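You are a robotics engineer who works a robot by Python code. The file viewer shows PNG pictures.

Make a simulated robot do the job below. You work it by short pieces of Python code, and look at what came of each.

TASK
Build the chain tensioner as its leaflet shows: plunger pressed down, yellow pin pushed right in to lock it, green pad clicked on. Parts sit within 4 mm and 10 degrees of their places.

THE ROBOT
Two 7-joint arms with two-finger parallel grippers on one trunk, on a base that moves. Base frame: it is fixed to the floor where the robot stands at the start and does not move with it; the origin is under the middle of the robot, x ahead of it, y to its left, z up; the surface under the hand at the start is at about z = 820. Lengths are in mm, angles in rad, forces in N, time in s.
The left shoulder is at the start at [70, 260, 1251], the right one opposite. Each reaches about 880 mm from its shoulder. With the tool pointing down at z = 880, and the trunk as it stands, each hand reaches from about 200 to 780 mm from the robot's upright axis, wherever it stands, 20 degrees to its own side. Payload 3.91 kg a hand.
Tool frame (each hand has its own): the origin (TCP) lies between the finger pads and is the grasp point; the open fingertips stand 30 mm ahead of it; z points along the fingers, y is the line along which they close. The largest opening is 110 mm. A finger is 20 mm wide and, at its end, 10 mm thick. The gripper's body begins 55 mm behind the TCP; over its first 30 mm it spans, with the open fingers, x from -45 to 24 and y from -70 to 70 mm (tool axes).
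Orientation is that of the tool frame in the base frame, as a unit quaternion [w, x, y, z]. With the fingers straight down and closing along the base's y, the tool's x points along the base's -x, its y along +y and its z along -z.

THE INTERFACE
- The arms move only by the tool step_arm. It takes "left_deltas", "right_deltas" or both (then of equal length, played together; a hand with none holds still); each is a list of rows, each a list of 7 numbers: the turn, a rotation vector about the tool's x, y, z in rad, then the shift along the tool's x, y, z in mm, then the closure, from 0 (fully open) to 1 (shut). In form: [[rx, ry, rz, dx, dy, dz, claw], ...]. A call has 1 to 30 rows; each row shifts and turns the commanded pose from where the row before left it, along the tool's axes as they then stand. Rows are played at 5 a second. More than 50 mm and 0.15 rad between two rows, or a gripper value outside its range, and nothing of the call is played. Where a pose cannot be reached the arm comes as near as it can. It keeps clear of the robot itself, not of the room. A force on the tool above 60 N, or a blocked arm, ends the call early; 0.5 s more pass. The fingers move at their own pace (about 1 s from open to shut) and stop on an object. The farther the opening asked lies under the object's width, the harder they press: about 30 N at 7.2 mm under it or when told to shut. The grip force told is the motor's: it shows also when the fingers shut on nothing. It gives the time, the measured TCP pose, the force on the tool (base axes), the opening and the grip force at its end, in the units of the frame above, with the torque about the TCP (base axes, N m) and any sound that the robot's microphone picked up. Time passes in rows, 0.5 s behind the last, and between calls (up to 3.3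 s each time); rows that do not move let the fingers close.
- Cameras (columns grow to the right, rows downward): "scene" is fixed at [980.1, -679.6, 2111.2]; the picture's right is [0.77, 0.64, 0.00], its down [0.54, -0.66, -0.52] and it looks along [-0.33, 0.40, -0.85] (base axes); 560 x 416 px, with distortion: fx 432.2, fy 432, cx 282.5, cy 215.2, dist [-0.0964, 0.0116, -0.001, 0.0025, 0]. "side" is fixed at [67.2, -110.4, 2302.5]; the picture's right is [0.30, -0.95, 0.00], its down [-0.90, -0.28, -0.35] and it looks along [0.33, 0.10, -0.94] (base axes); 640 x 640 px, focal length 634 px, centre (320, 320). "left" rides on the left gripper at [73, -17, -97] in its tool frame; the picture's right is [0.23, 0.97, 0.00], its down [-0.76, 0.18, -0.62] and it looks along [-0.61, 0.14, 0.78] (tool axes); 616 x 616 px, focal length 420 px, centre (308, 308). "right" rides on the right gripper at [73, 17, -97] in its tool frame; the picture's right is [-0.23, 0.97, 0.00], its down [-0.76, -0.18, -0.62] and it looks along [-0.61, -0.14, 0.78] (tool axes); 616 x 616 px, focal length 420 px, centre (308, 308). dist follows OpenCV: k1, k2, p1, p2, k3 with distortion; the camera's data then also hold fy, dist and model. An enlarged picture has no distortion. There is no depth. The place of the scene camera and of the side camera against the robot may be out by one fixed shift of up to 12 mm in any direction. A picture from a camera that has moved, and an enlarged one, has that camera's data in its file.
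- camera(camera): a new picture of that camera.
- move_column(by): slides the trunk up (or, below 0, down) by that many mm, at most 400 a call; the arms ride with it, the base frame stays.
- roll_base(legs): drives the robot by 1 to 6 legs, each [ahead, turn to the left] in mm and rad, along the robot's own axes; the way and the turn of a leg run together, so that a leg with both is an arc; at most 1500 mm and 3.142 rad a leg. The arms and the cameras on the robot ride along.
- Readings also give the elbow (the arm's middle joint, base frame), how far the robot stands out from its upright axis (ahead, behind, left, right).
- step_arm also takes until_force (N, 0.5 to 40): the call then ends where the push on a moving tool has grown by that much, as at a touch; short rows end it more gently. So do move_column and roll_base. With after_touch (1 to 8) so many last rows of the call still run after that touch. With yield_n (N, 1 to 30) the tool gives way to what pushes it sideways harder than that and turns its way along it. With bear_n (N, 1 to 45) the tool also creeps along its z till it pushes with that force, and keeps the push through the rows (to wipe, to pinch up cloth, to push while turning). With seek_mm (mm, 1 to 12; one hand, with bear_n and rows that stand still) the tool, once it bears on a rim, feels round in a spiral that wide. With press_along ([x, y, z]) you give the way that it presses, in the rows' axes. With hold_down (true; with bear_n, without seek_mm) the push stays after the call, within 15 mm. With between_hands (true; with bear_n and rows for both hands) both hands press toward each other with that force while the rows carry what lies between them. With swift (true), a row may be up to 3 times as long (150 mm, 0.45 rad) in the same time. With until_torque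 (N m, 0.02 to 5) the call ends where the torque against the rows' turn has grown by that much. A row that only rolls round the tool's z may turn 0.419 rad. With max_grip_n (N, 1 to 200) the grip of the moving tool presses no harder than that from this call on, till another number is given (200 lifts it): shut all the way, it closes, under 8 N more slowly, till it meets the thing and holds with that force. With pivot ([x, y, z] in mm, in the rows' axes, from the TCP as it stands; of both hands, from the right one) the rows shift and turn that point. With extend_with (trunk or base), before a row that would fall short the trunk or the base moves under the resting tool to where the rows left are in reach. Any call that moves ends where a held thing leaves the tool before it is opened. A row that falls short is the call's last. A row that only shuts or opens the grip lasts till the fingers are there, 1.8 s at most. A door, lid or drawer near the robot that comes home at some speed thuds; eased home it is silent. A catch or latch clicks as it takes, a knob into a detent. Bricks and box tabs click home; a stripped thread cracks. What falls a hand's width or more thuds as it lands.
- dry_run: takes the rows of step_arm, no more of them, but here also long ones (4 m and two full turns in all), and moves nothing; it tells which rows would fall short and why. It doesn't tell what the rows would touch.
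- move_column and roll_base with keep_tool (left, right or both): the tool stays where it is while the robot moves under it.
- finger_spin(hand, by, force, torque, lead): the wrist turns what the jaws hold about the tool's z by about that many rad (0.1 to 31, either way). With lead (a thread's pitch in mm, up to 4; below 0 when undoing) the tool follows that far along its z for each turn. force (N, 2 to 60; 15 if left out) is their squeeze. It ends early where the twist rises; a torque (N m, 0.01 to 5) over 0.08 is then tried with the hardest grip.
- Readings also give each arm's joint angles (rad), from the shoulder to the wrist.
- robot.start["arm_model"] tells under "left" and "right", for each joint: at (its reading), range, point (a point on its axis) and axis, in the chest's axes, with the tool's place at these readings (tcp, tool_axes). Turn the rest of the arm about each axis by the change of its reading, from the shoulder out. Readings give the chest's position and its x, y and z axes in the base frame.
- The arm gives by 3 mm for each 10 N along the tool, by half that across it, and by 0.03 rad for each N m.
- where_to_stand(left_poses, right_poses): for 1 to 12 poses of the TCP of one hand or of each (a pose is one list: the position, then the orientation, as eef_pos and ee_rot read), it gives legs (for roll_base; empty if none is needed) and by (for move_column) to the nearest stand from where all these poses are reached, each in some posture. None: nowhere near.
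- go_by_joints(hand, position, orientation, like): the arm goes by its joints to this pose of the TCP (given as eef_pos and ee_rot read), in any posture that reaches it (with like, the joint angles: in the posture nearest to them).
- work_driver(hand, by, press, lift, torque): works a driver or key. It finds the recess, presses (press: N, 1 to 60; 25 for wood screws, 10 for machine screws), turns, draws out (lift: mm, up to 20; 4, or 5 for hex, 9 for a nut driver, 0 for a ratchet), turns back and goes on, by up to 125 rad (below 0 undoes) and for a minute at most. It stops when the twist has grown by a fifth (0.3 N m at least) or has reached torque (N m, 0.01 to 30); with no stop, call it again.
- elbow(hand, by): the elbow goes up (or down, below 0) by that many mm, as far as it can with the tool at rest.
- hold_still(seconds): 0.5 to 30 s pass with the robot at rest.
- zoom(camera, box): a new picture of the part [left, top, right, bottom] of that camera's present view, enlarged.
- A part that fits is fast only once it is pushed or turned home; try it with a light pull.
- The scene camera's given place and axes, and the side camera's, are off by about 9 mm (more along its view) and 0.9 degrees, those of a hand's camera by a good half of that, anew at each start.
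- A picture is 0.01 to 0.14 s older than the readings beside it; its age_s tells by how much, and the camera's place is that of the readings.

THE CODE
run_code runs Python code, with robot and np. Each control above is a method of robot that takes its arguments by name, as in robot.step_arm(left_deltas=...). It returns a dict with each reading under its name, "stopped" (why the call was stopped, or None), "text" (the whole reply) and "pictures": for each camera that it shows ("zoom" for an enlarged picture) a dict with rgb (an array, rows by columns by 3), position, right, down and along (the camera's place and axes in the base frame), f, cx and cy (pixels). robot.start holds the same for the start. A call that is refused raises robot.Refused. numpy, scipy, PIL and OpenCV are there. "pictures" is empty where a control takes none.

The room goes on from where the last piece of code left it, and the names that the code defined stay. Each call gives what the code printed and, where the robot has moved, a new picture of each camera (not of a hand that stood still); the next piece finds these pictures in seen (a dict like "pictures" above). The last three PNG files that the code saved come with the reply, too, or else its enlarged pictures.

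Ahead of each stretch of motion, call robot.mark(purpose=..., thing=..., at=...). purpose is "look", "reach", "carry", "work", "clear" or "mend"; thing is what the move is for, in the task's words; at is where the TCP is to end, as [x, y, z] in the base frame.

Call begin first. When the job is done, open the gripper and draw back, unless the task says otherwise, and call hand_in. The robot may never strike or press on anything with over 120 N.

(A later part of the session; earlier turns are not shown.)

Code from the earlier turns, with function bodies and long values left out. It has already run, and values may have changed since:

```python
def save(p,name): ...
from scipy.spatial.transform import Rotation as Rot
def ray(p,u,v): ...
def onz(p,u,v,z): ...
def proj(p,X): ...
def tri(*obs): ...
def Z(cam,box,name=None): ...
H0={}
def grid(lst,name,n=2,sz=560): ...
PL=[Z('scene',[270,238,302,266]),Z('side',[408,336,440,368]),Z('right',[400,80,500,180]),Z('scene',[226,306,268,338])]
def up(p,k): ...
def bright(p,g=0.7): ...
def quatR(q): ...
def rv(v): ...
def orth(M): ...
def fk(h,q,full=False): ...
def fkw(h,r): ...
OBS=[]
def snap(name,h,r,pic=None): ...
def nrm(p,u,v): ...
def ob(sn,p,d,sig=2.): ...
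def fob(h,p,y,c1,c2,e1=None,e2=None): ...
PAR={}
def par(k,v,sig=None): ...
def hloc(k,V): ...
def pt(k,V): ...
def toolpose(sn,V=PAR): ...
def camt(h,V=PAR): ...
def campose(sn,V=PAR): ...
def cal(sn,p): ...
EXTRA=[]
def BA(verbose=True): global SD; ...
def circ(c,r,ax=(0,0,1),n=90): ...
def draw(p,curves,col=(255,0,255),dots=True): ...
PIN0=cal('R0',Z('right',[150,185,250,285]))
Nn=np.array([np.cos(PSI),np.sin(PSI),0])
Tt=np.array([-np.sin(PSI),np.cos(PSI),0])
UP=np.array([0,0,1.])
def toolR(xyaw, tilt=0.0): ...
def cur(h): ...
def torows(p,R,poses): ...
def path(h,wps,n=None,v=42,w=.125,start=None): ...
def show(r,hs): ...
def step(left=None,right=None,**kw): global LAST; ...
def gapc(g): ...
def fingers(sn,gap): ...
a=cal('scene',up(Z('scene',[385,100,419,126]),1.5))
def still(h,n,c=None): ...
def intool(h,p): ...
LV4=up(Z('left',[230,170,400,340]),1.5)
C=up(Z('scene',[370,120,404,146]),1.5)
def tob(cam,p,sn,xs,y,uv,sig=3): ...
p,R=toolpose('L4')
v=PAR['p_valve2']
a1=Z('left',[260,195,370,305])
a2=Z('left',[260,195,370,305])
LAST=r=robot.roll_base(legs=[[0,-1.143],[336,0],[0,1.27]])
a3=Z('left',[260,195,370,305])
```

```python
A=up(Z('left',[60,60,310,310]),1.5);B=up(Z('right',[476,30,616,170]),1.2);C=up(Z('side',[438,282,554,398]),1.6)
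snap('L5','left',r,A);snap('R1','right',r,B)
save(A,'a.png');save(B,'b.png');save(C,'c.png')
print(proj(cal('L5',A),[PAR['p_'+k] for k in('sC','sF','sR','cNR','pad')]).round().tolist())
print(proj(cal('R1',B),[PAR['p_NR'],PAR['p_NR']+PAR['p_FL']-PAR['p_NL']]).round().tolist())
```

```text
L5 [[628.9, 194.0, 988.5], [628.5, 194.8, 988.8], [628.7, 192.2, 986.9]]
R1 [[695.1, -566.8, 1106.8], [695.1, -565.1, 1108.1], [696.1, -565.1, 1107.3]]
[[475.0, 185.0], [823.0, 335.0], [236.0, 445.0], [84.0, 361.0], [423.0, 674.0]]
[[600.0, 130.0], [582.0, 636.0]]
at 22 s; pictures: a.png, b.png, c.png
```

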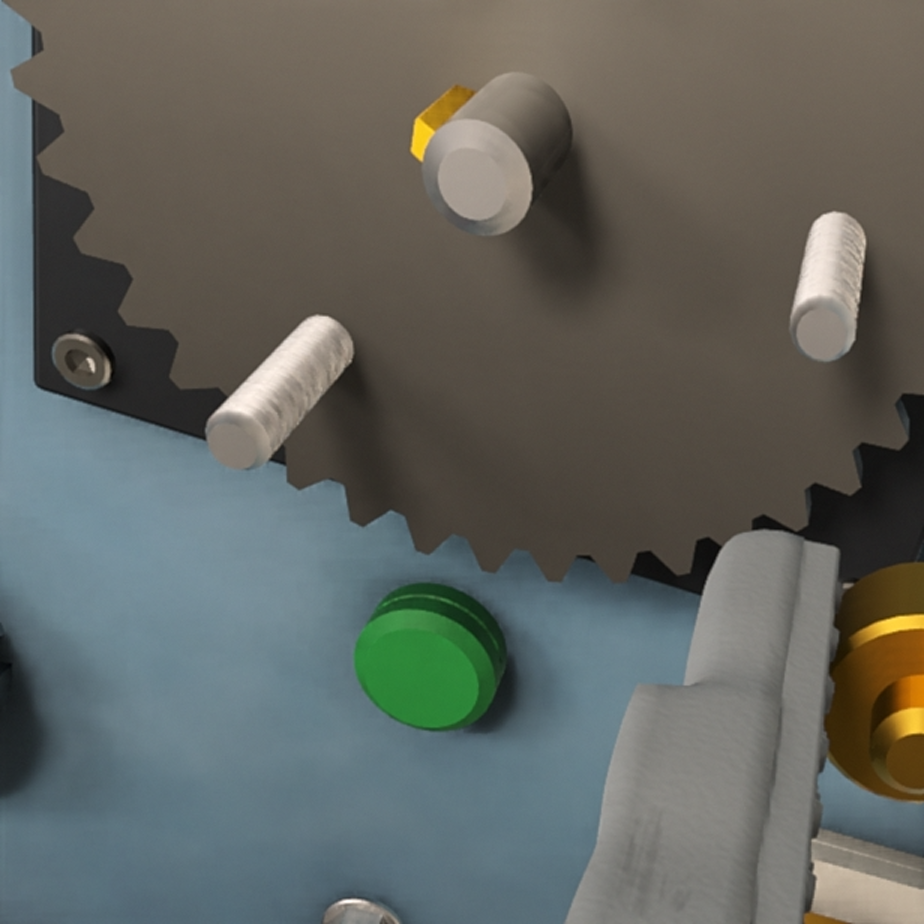

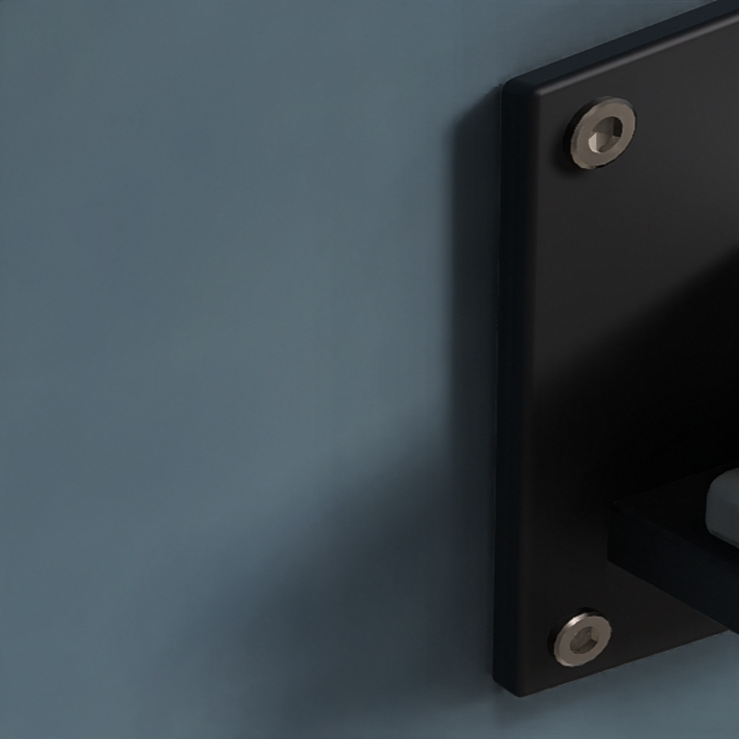

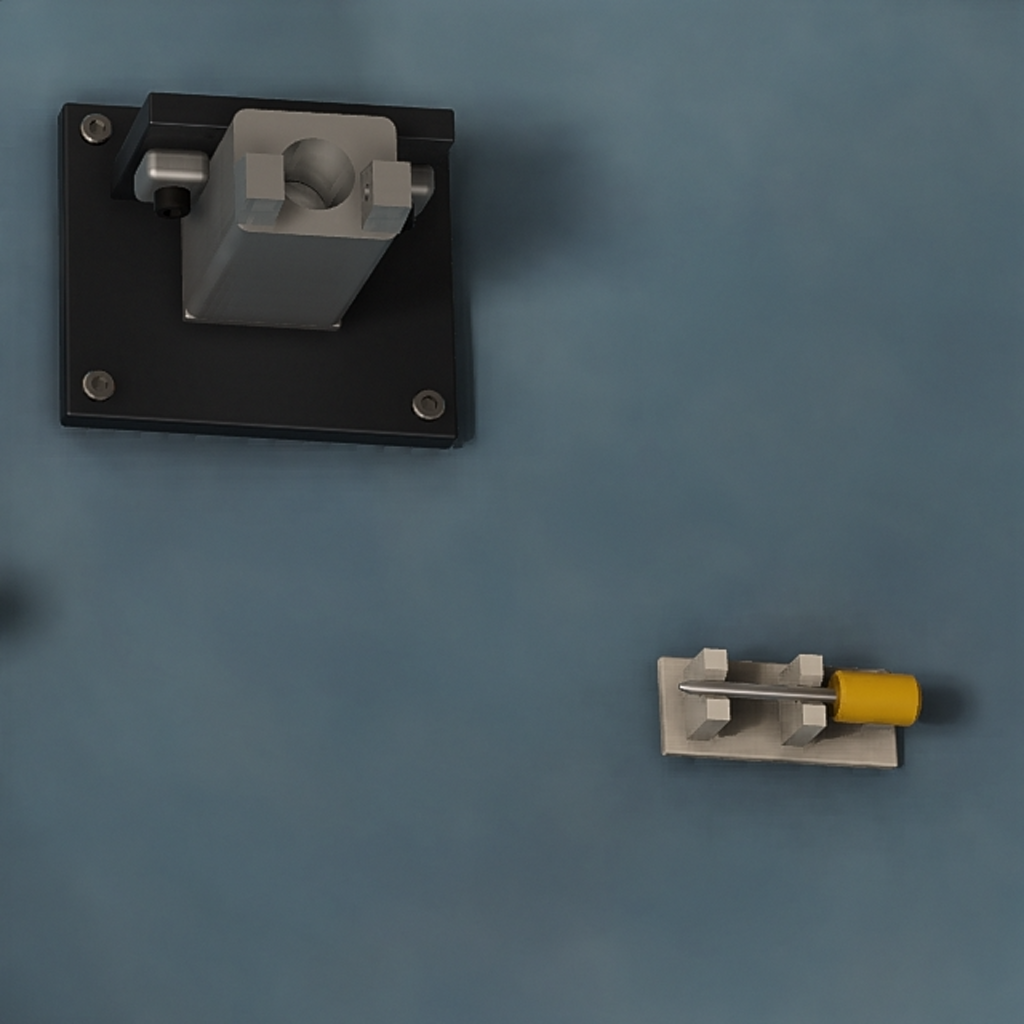

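```python
ob('L5',A,dict(sC=(471,184),sF=(823,332),sR=(234,444),cNR=(81,362),pad=(423,676)))
ob('R1',B,dict(NR=(603,135),FR=(583,640)));ob('scene',H0['scene'],dict(FR=(319,347)),1.5)
ob('side',C,dict(NR=(429,403),tip=(680,688)));ob('R0',PIN0,dict(tip=(446,268)));ob('scene',PL[3],dict(tip=(343,72)))
ob('scene',PL[0],dict(pl=(278,146)));ob('side',PL[1],dict(pl=(343,258)));ob('R0',PL[2],dict(pl=(380,371)))
EXTRA.append(lambda V:(V['p_FR'][2]-V['p_NR'][2])/.3)
BA();print(PAR['p_tip'],PAR['p_pl'],PAR['p_pad'])
SP=cal('side',C);zt=PAR['p_tip'][2]
for uv in[(831,696),(918,700),(875,672),(873,724)]: d=onz(SP,*uv,zt)-PAR['p_tip'];print(d@Nn,d@Tt)
PSI=PAR['H'][3];Nn=np.array([np.cos(PSI),np.sin(PSI),0]);Tt=np.array([-np.sin(PSI),np.cos(PSI),0]);HB=PAR['H'][:3].copy()
RL0=toolR(PSI+np.pi/2);RRt=toolR(PSI-np.pi/2,np.radians(40))
pg=PAR['p_tip']-Tt*57-RRt[:,2]*22
wl=[(HB+Tt*90+UP*88,RL0,None),(HB+UP*56,None,None)];wr=[(pg+UP*75-Tt*25,RRt,gapc(34))]
n=max(len(path('left',wl,v=32)),len(path('right',wr)));L=path('left',wl,n=n,start=toolpose('L5'));Rr_=path('right',wr,n=n,start=toolpose('R1'))
t=robot.dry_run(left_deltas=L,right_deltas=Rr_)['text'];print(n,t)
if t.startswith('every'):
    r=step(left=L,right=Rr_)
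```

```text
cost 34.3 312
  big ('left', 'c') (-1, 16.9) [-0.  -2.3]
c_left [-0.008  0.    -0.008 -2.036  0.025 -0.28 ] [0.002 0.001 0.001 0.284 0.189 0.458]
c_right [ 0.002  0.004 -0.002 -0.368 -0.571 -5.585] [0.003 0.002 0.001 0.339 0.379 0.56 ]
c_side [ 0.007  0.003  0.004 -0.719  4.322  1.234] [0.003 0.002 0.001 4.259 3.322 2.259]
c_scene [-0.005 -0.011 -0.019  1.611 -9.046 -6.31 ] [0.002 0.002 0.002 4.03  1.845 3.352]
H [ 724.534 -290.898  899.73     0.233] [0.797 0.63  0.774 0.003]
lug [ 11.968  21.989 -14.01   -1.059  14.173   6.925 -15.626] [0.072 0.086 0.24  0.24  0.343 0.419 0.25 ]
fin [ 9.731 29.741  0.744] [0.084 0.299 0.072]
[ 633.298 -425.645  839.671] [ 584.202 -209.212  881.131] [589.857  81.476 832.912]
0.2495018988820795 -41.04603058224449
0.6246346403632501 -64.67130015061277
7.898269711731485 -53.415985512961086
-7.016095190650088 -52.03433165554981
18 every row is in reach
t 26.6 stopped: None
left [724.6, -292.6, 956.4] fk [ 724.3 -292.2  956.9] F [0.8, -0.1, -0.3] T [0.02, 0.01, -0.01] gap 18.0 29.9 q [1.682, -0.309, -2.059, 0.82, -1.244, 0.428, 1.304]
right [656.6, -519.2, 930.5] fk [ 656.6 -517.5  933.1] F [0.1, 0.5, 0.3] T [-0.02, -0.02, -0.02] gap 33.0 0.1 q [1.695, 0.885, -2.178, 1.716, -0.571, 0.532, 0.806]
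  > left joints allow a turn about the tool's z of: [4.712, -1.92]
  > right joints allow a turn about the tool's z of: [2.269, -3.84]
at 27 s; pictures: scene, right, left, side
```

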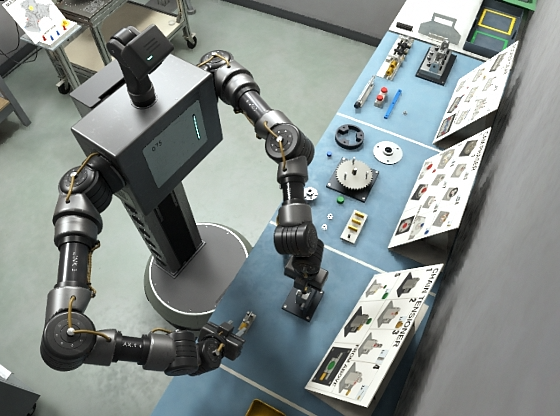

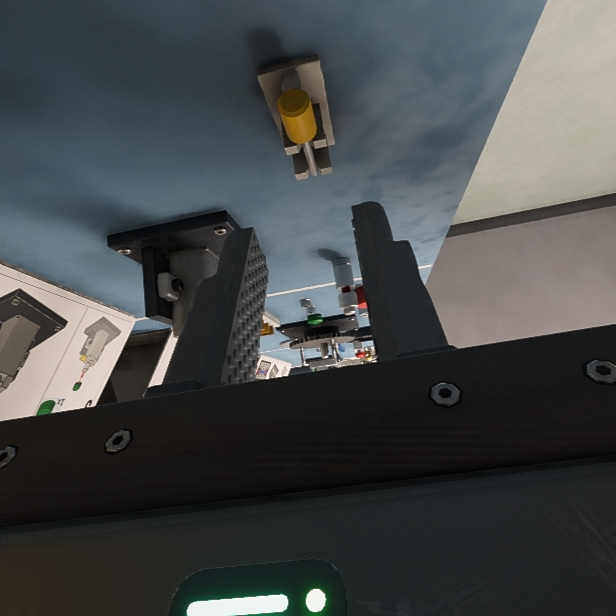

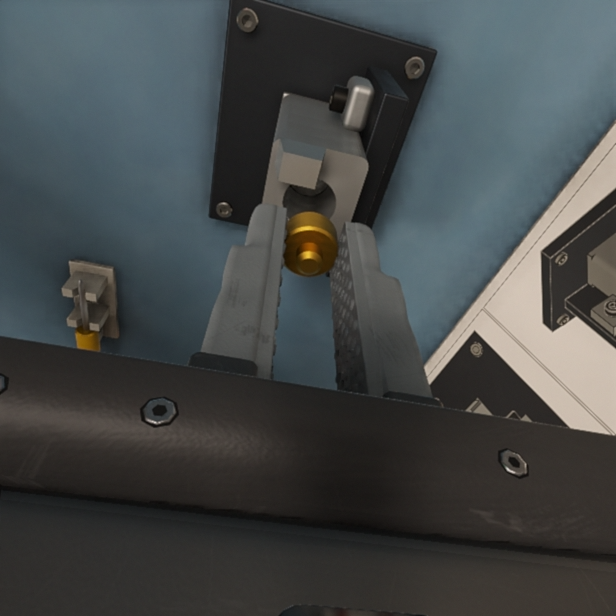

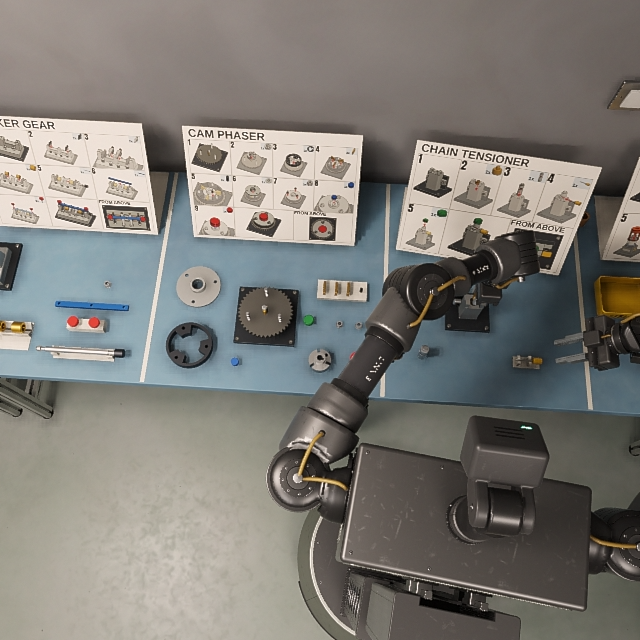

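```python
def hw(X): return PAR['H'][:3]+np.array(X,float)@rv([0,0,PAR['H'][3]]).T
def hmodel():
    ti,to,n0,n1,lh,hz,nb=PAR['lug'];o=[hw(circ([0,0,0],10.1))]
    for s in(1,-1):
        o.append(hw(np.concatenate([np.linspace(a,b,10) for a,b in zip([[n0,s*ti,lh],[n1,s*ti,lh],[n1,s*to,lh],[n0,s*to,lh]],[[n1,s*ti,lh],[n1,s*to,lh],[n0,s*to,lh],[n0,s*ti,lh]])])))
        o.append(hw(circ([(n0+n1)/2,s*to,hz],2.5,(0,1,0),24)))
    return o
A=up(Z('left',[250,130,400,280]),1.6);B=up(Z('left',[200,0,440,240]),1.5);C=up(Z('scene',[288,274,326,302]),1.6)
snap('L6','left',r,A);snap('R2','right',r,seen['right'])
save(bright(A),'a.png');save(bright(B),'b.png');save(bright(C),'c.png')
print(proj(cal('L6',A),[pt(k,PAR) for k in('HLnot','HLfot','HLfit','HLnit','HLho')]).round().tolist())
print(proj(cal('L6',B),[pt(k,PAR) for k in('NL','FL','NR')]).round().tolist())
```

```text
L6 [[724.6, -292.6, 956.4], [724.3, -292.2, 956.9], [725.2, -293.0, 954.2]]
R2 [[656.6, -519.2, 930.5], [656.6, -517.5, 933.1], [655.7, -519.4, 931.0]]
[[233.0, 139.0], [485.0, 200.0], [436.0, 384.0], [195.0, 328.0], [361.0, 121.0]]
[[187.0, 73.0], [836.0, 255.0], [96.0, 807.0]]
at 27 s; pictures: a.png, b.png, c.png
```

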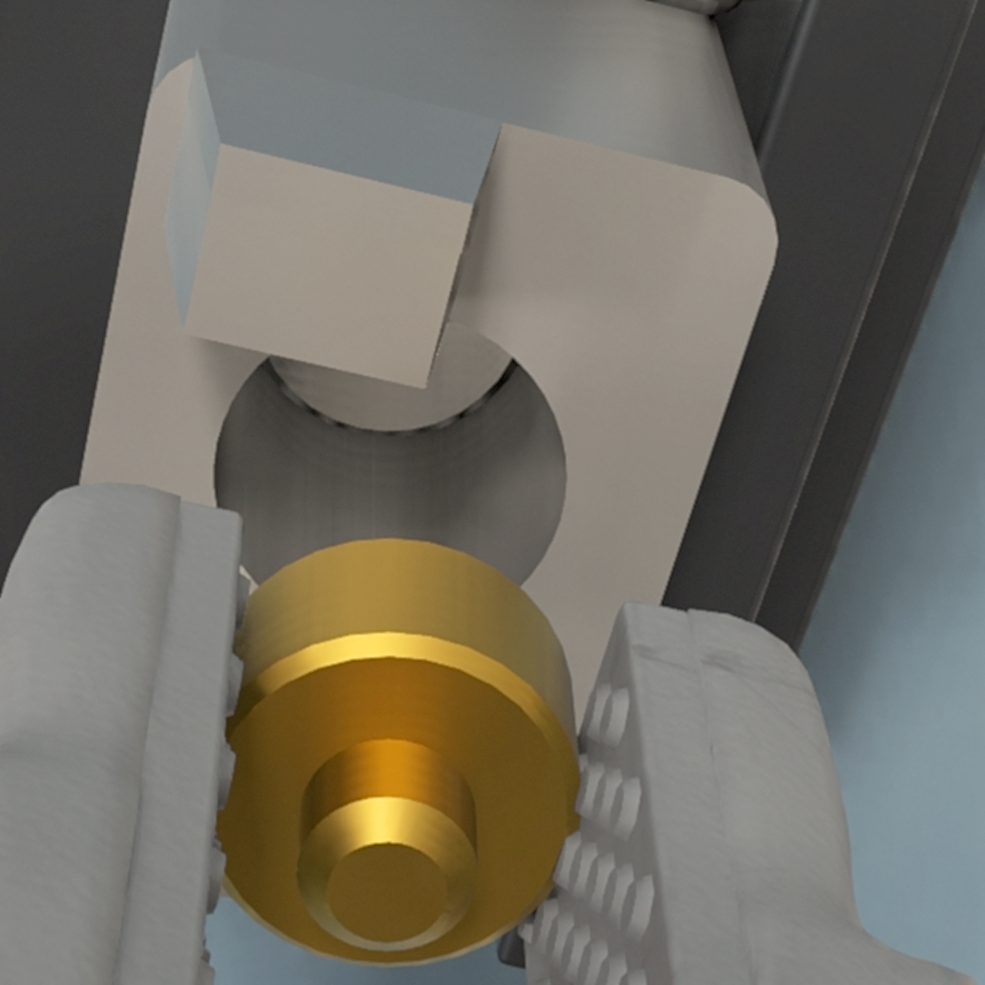

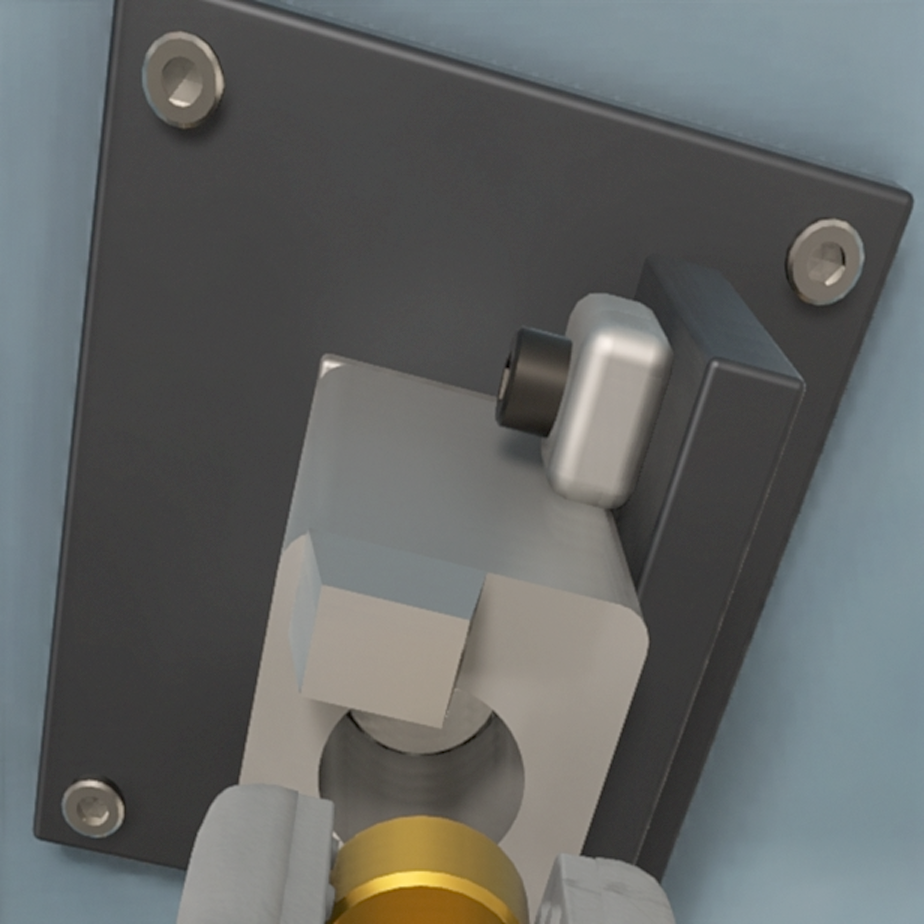

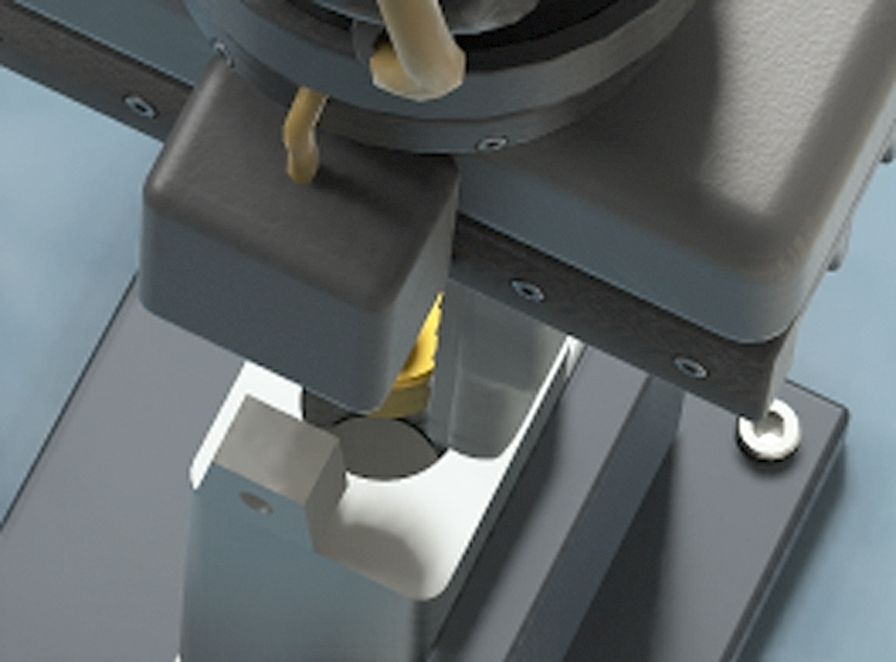

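```python
ob('L6',A,dict(HLnot=(220,143),HLfot=(473,203),HLfit=(426,388),HLnit=(184,333),HLnob=(197,50),HLfob=(502,124)),2)
ob('L6',B,dict(NL=(181,81),FL=(827,263),NR=(92,810)),2)
BA();p,R=toolpose('L6');print(p,R.T@(PAR['H'][:3]-p),Rot.from_matrix(R@RL0.T).as_rotvec())
q=intool('left',A);print('valve in tool',onz(q,387,891,14.7))
vt=onz(q,387,891,14.7)
im=draw(cal('L6',A),hmodel()+[hw(circ([0,0,-32],10.1))]);im=draw(intool('left',im),[circ(vt+UP*8,9.75),circ(vt+UP*17.8,9.75)],(0,255,255));save(im,'a.png')
D=up(Z('right',[230,45,370,185]),1.5);save(bright(D),'b.png')
E=up(Z('right',[100,130,400,430]),1.7);save(bright(E),'c.png')
print(proj(cal('R2',E),[pt(k,PAR) for k in('FR','NR','pl')]).round().tolist(),proj(cal('R2',D),pt('tip',PAR)))
```

```text
cost 38.2 330
  big ('left', 'c') (-1, 16.9) [ 0.  -2.3]
c_left [-0.007  0.    -0.008 -2.155  0.094 -0.459] [0.001 0.001 0.001 0.265 0.179 0.444]
c_right [ 0.003  0.002 -0.002 -0.464 -0.339 -5.638] [0.002 0.002 0.001 0.307 0.319 0.52 ]
c_side [ 0.006  0.003  0.004 -0.825  5.504  2.359] [0.003 0.002 0.001 4.083 3.204 1.95 ]
c_scene [-0.005 -0.012 -0.018  3.412 -9.617 -5.71 ] [0.002 0.002 0.001 3.022 1.679 3.055]
H [ 724.222 -291.38   899.763    0.234] [0.494 0.432 0.626 0.003]
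lug [ 11.982  22.027 -13.842  -0.814  13.696   6.469 -15.815] [0.063 0.069 0.205 0.205 0.182 0.317 0.207]
fin [ 9.734 29.745  0.749] [0.084 0.299 0.071]
[ 724.916 -292.36   955.974] [ 1.145 -0.566 56.21 ] [-0.    -0.002 -0.001]
valve in tool [-0.508 -0.074 14.7  ]
[[84.0, 422.0], [419.0, 352.0], [873.0, 640.0]] [561.307 843.245]
at 27 s; pictures: a.png, b.png, c.png
```

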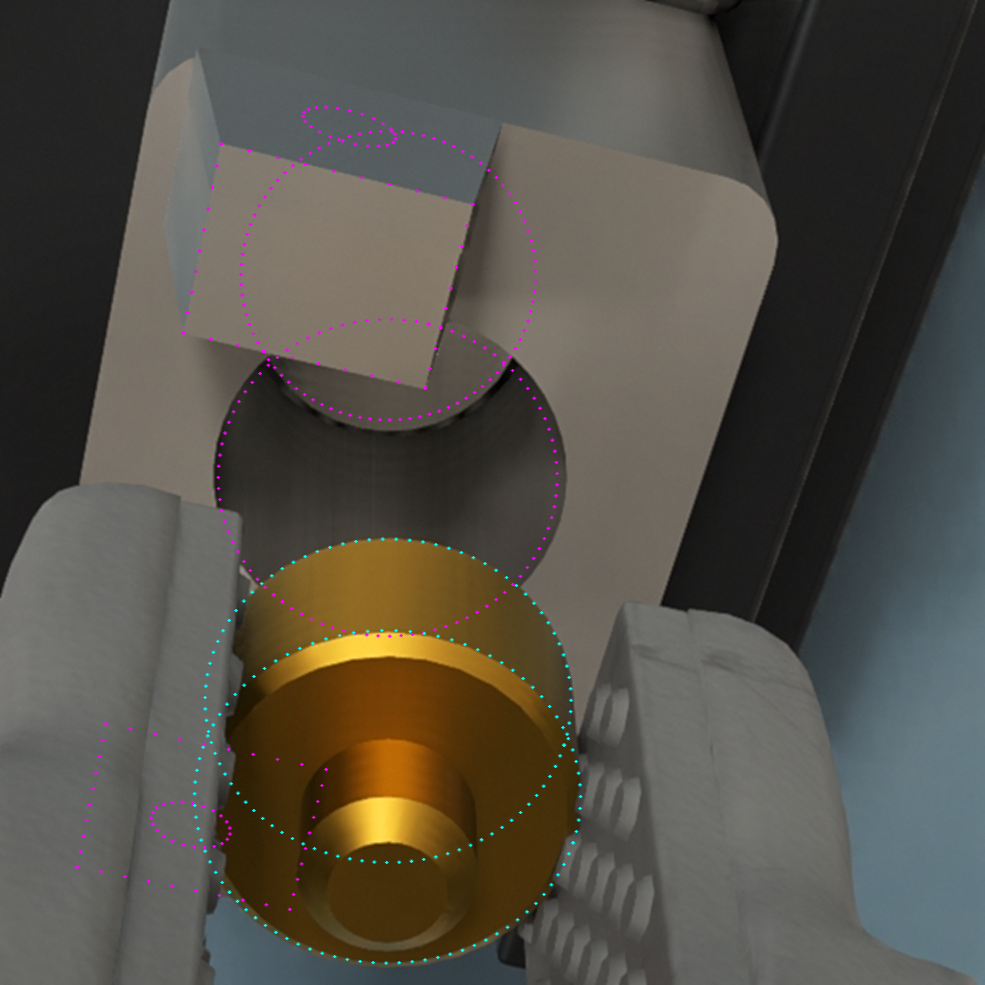

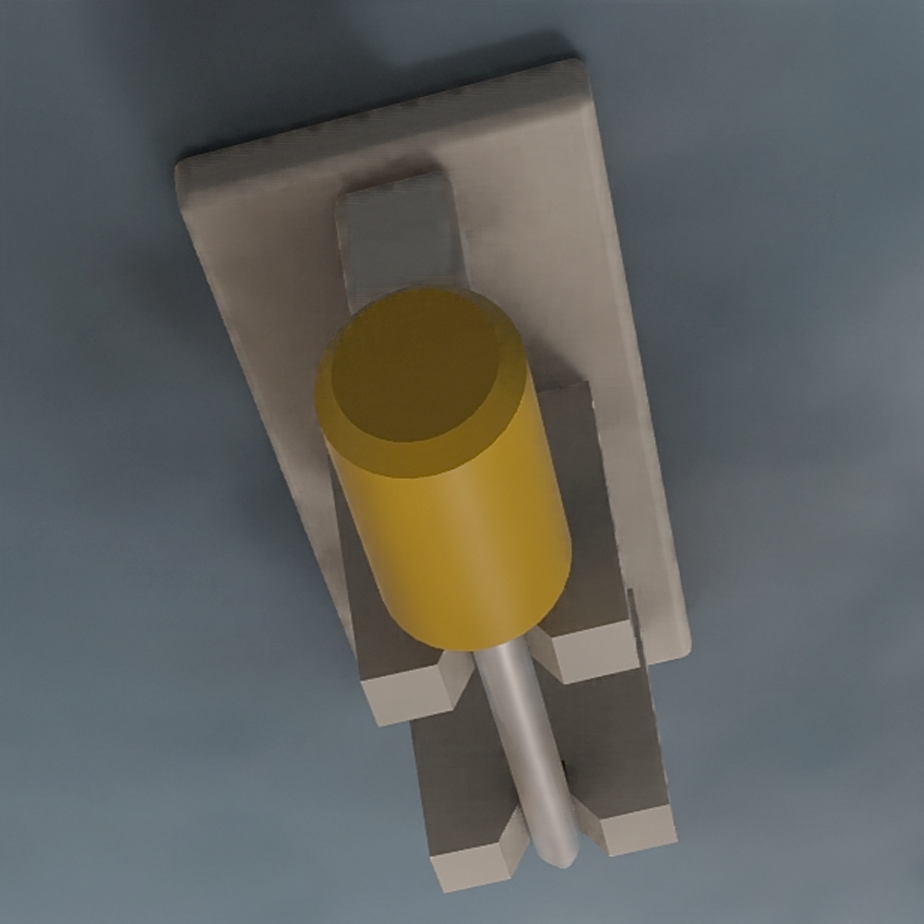

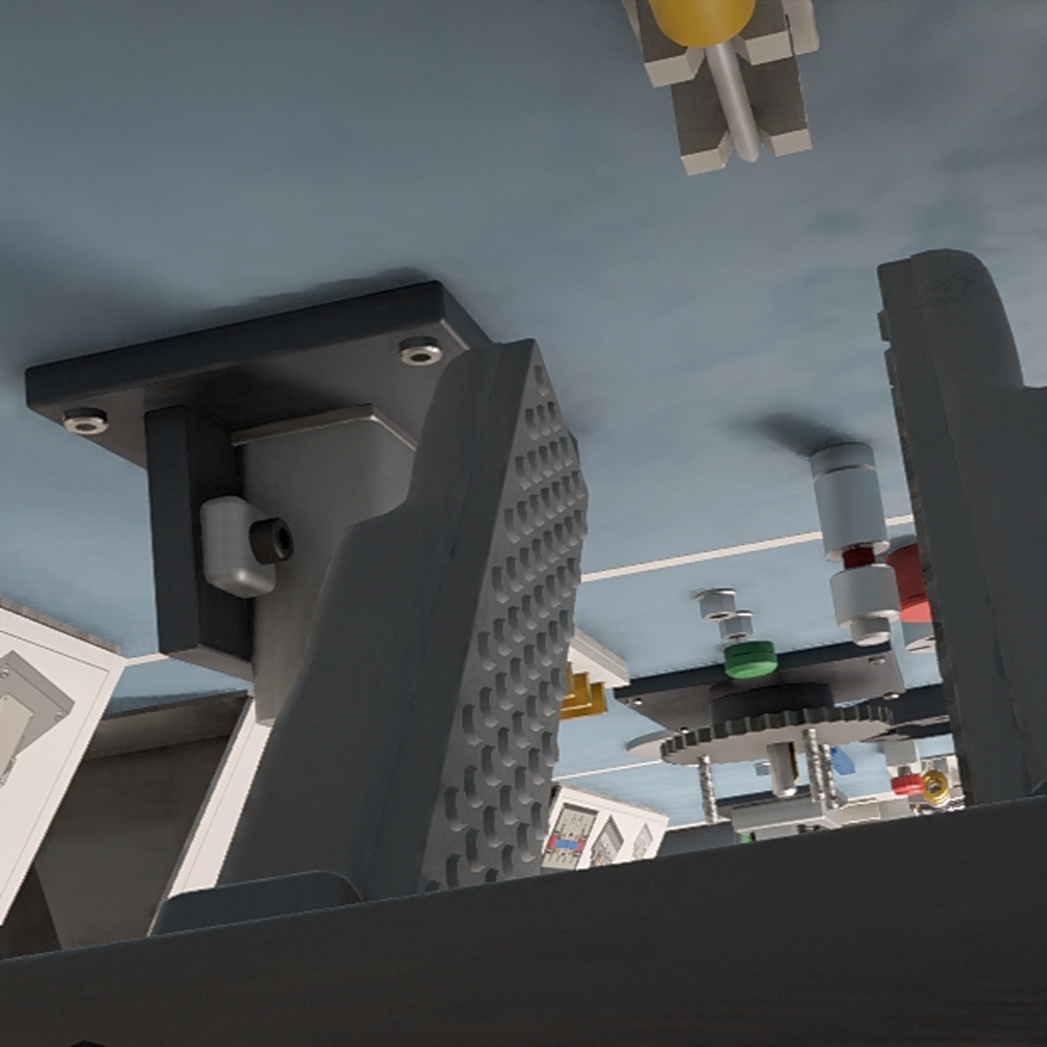

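```python
ob('R2',E,dict(FR=(86,424),NR=(421,354),pl=(872,640),pad=(752,672)),2);ob('R2',D,dict(tip=(561,860)),5)
fob('right',E,-16.5,(535,339),(587,490),(420,885));fob('right',E,16.5,(878,266),None,(970,800))
ob('L6',A,dict(Hbore=(390,471)),3);OBS.pop()
r=step(left=[[0,0,0,1.2,-.25,3,1],[0,0,0,.4,-.1,4,1],[0,0,0,0,0,5,1],[0,0,0,0,0,5,1],[0,0,0,0,0,4,1]],until_force=5)
A=up(Z('left',[250,150,400,300]),1.6);snap('L7','left',r,A);save(bright(A),'a.png')
print(proj(cal('L7',A),[pt(k,PAR) for k in('HLnot','HLfot','HLfit','HLnit')]).round().tolist())
```

```text
t 28.0 stopped: None
left [724.1, -290.0, 934.0] fk [ 724.8 -288.8  935.7] F [-0.2, -0.2, -1.1] T [0.0, 0.06, 0.02] gap 18.0 30.4 q [1.642, -0.307, -2.073, 0.806, -1.222, 0.403, 1.3]
  > left joints allow a turn about the tool's z of: [4.712, -1.92]
L7 [[724.1, -290.0, 934.0], [724.8, -288.8, 935.7], [724.5, -291.9, 933.2]]
[[188.0, 227.0], [471.0, 292.0], [417.0, 487.0], [147.0, 428.0]]
at 28 s; pictures: scene, left, side, a.png
```

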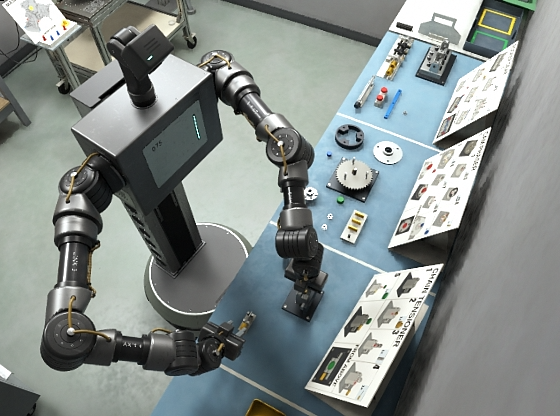

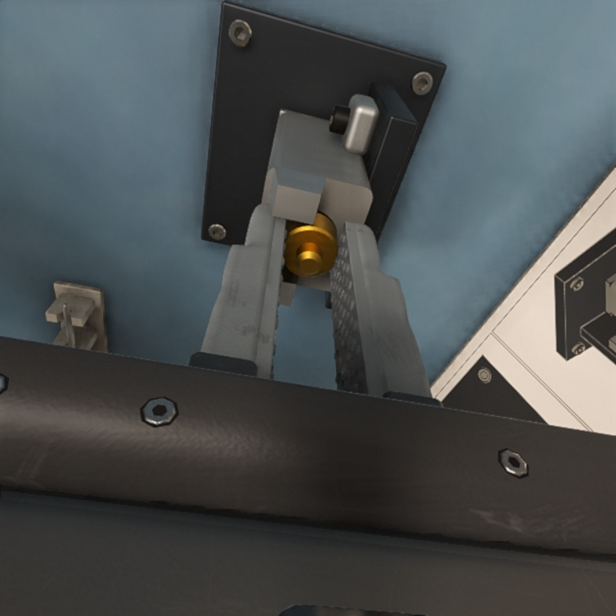

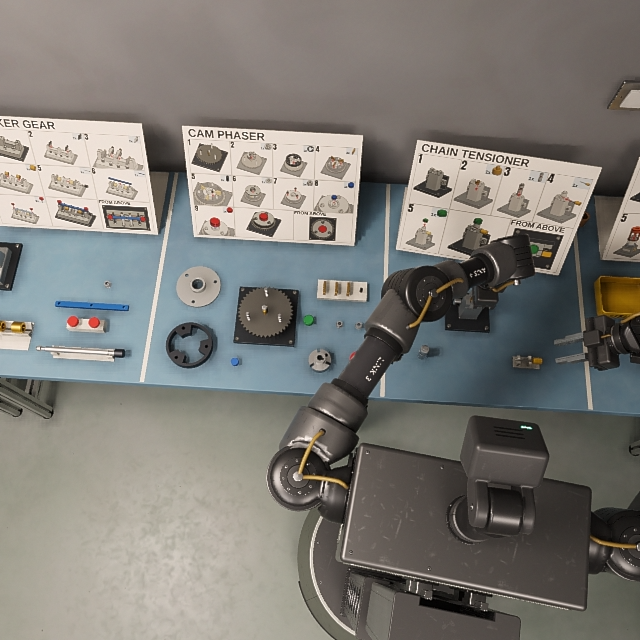

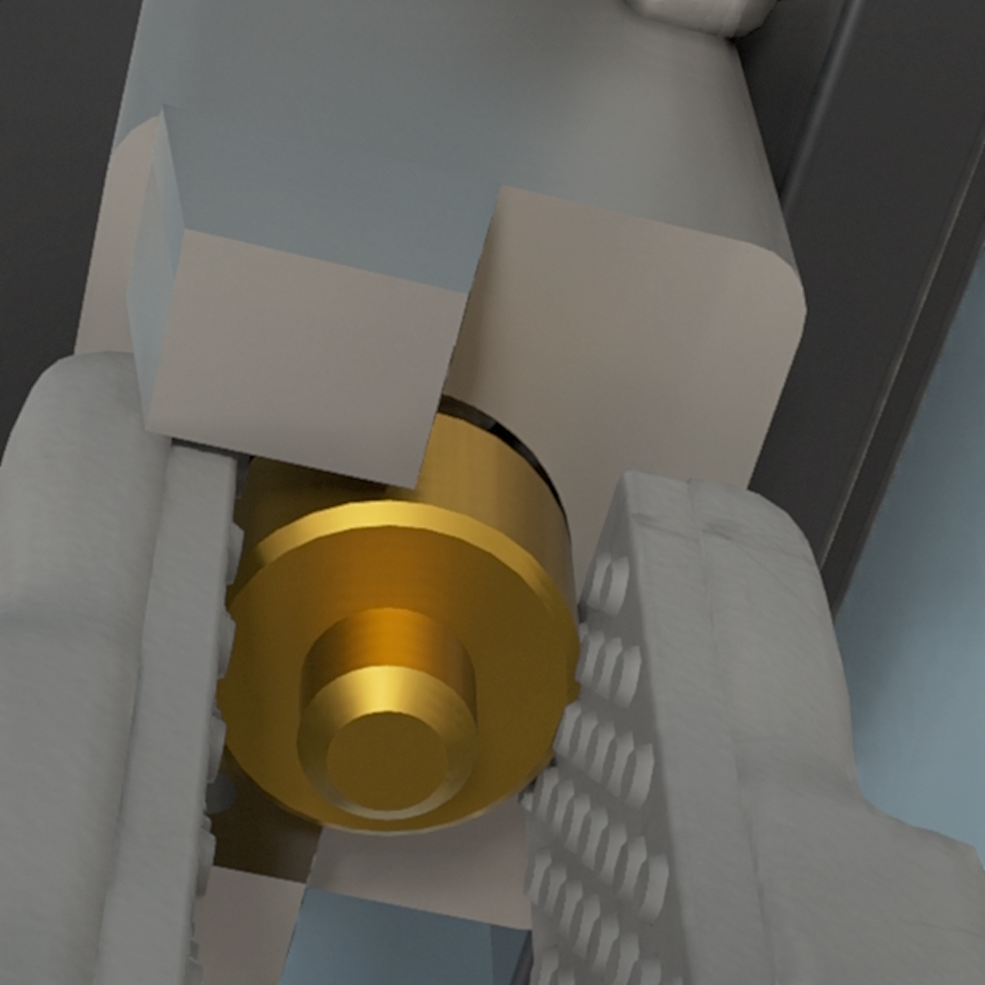

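```python
ob('L7',A,dict(HLnot=(185,228),HLfot=(469,293),HLfit=(414,489),HLnit=(145,429),HLnob=(162,104),HLfob=(502,184),HRfit=(307,883)),2)
ob('L7',seen['left'],dict(NL=(239.7,33.5),FL=(422.3,83.5),NR=(217.5,232.7)),.8)
BA();p,R=toolpose('L7');print(p,R.T@(hw([.15,0,0])-p),onz(intool('left',A),387,760,14.7))
p6,R6=toolpose('L6');print(R6.T@(p-p6))
```

```text
cost 44.9 370
  big ('left', 'c') (-1, 16.9) [ 0.1 -2.7]
c_left [-0.007 -0.    -0.008 -2.102  0.106 -0.671] [0.001 0.001 0.001 0.25  0.171 0.413]
c_right [ 0.003  0.003 -0.003 -0.469 -0.32  -5.87 ] [0.001 0.001 0.001 0.251 0.212 0.446]
c_side [ 0.006  0.003  0.005 -0.665  5.143  2.132] [0.003 0.002 0.001 3.992 3.152 1.844]
c_scene [-0.004 -0.012 -0.018  3.443 -9.625 -6.684] [0.002 0.002 0.001 2.833 1.564 2.869]
H [ 724.091 -291.265  899.98     0.234] [0.344 0.313 0.505 0.002]
lug [ 11.93   22.004 -13.852  -0.821  13.738   6.532 -15.832] [0.051 0.061 0.199 0.198 0.147 0.305 0.201]
fin [ 9.694 29.678  0.765] [0.08  0.293 0.066]
[ 724.4   -290.022  934.483] [-1.152 -0.489 34.502] [-0.623 -0.054 14.7  ]
[ 2.33   0.071 21.532]
at 28 s; pictures: none, as the robot has not moved
```

```python
r=step(left=[[0,0,0,-.55,-.45,.6,1],[0,0,0,0,0,1.2,1],[0,0,0,0,0,1.2,1],[0,0,0,0,0,1.2,1]],until_force=4)
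A=up(Z('left',[250,150,400,300]),1.6);snap('L8','left',r,A);save(bright(A),'a.png')
```

```text
t 29.1 stopped: None
left [724.4, -289.4, 929.5] fk [ 723.9 -289.6  932. ] F [0.7, 0.5, -0.1] T [0.0, 0.01, 0.0] gap 18.0 30.2 q [1.635, -0.309, -2.075, 0.805, -1.218, 0.398, 1.3]
  > left joints allow a turn about the tool's z of: [4.712, -1.92]
L8 [[724.4, -289.4, 929.5], [723.9, -289.6, 932.0], [724.0, -291.3, 930.4]]
at 29 s; pictures: scene, left, side, a.png
```

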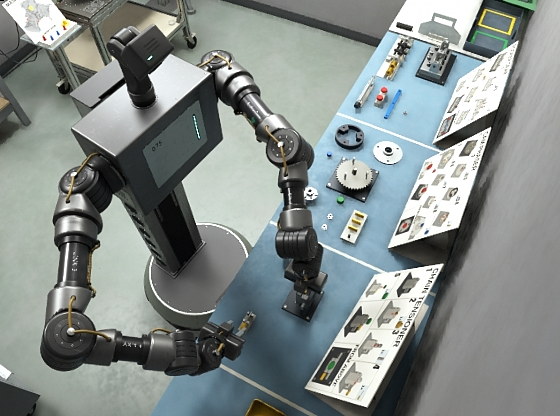

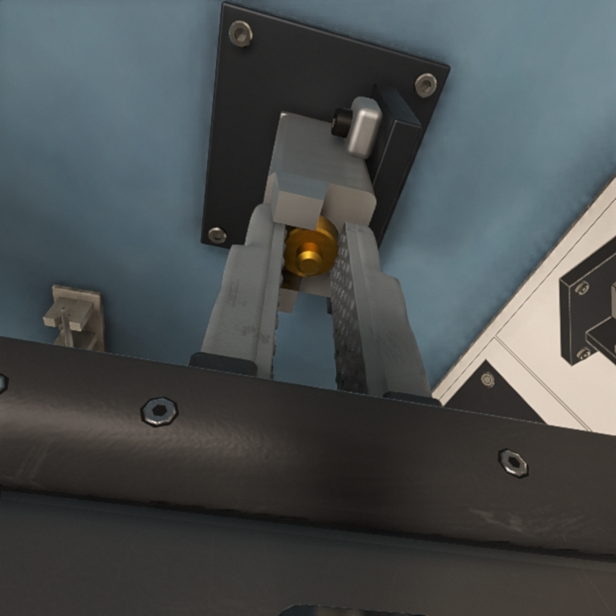

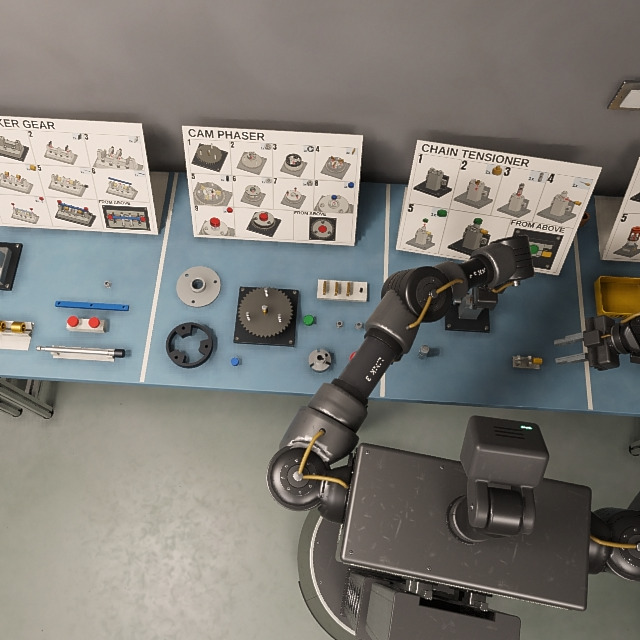

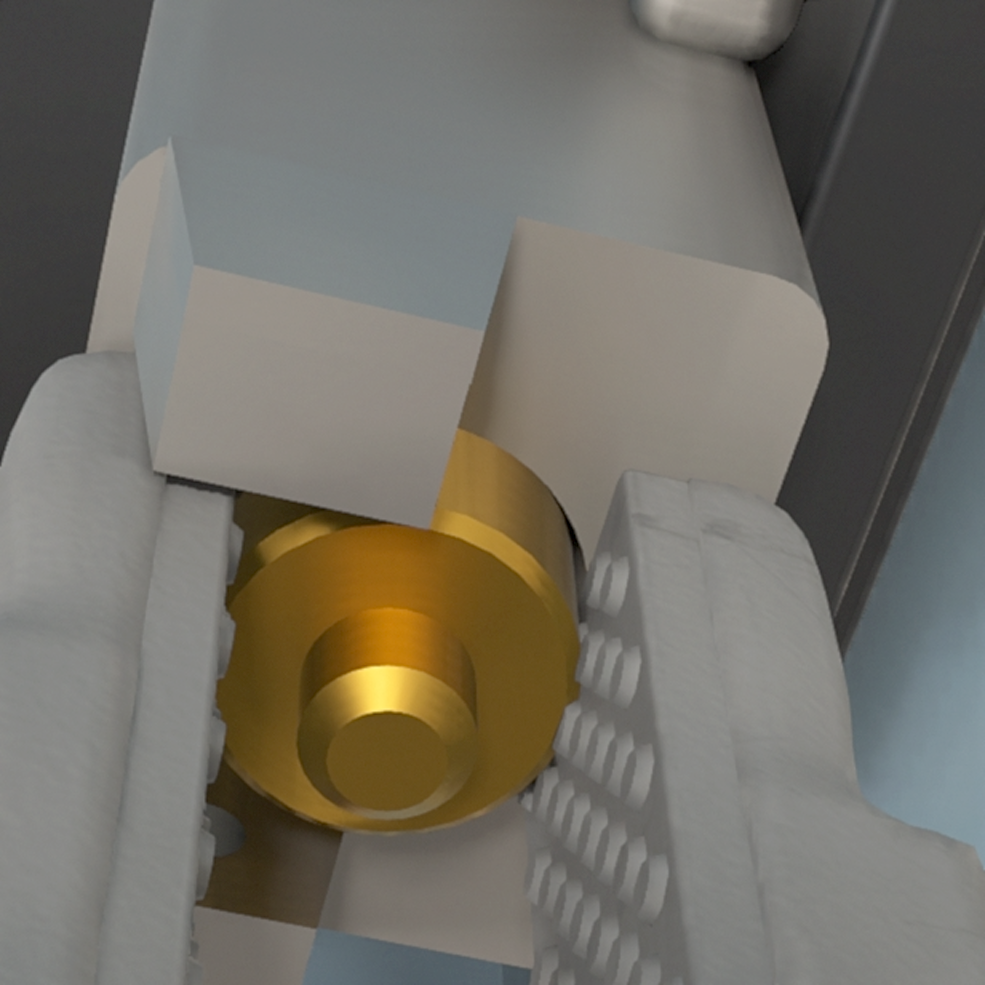

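```python
ob('L8',A,dict(HLnot=(195,265),HLfot=(486,330),HLfit=(432,528),HLnit=(155,470),HLnob=(170,137),HLfob=(518,218),HRfit=(317,928)),2)
robot.mark(purpose="clear",thing="brass valve",at=[724,-291,1000])
c=gapc(30)
r=step(left=[[0,0,0,0,0,0,c]]+[[0,0,0,0,0,-d,c] for d in(5,12,20,22,14)])
A=up(Z('left',[250,90,400,240]),1.6);snap('L9','left',r,A);save(bright(A),'a.png')
```

```text
t 31.0 stopped: None
left [725.0, -290.4, 1002.1] fk [ 724.9 -289.1 1004. ] F [-1.0, 0.8, -0.1] T [-0.03, -0.02, 0.02] gap 30.0 0.1 q [1.772, -0.293, -2.037, 0.862, -1.283, 0.48, 1.312]
  > left joints allow a turn about the tool's z of: [4.712, -1.745]
L9 [[725.0, -290.4, 1002.1], [724.9, -289.1, 1004.0], [724.3, -291.0, 1003.4]]
at 31 s; pictures: scene, left, side, a.png
```

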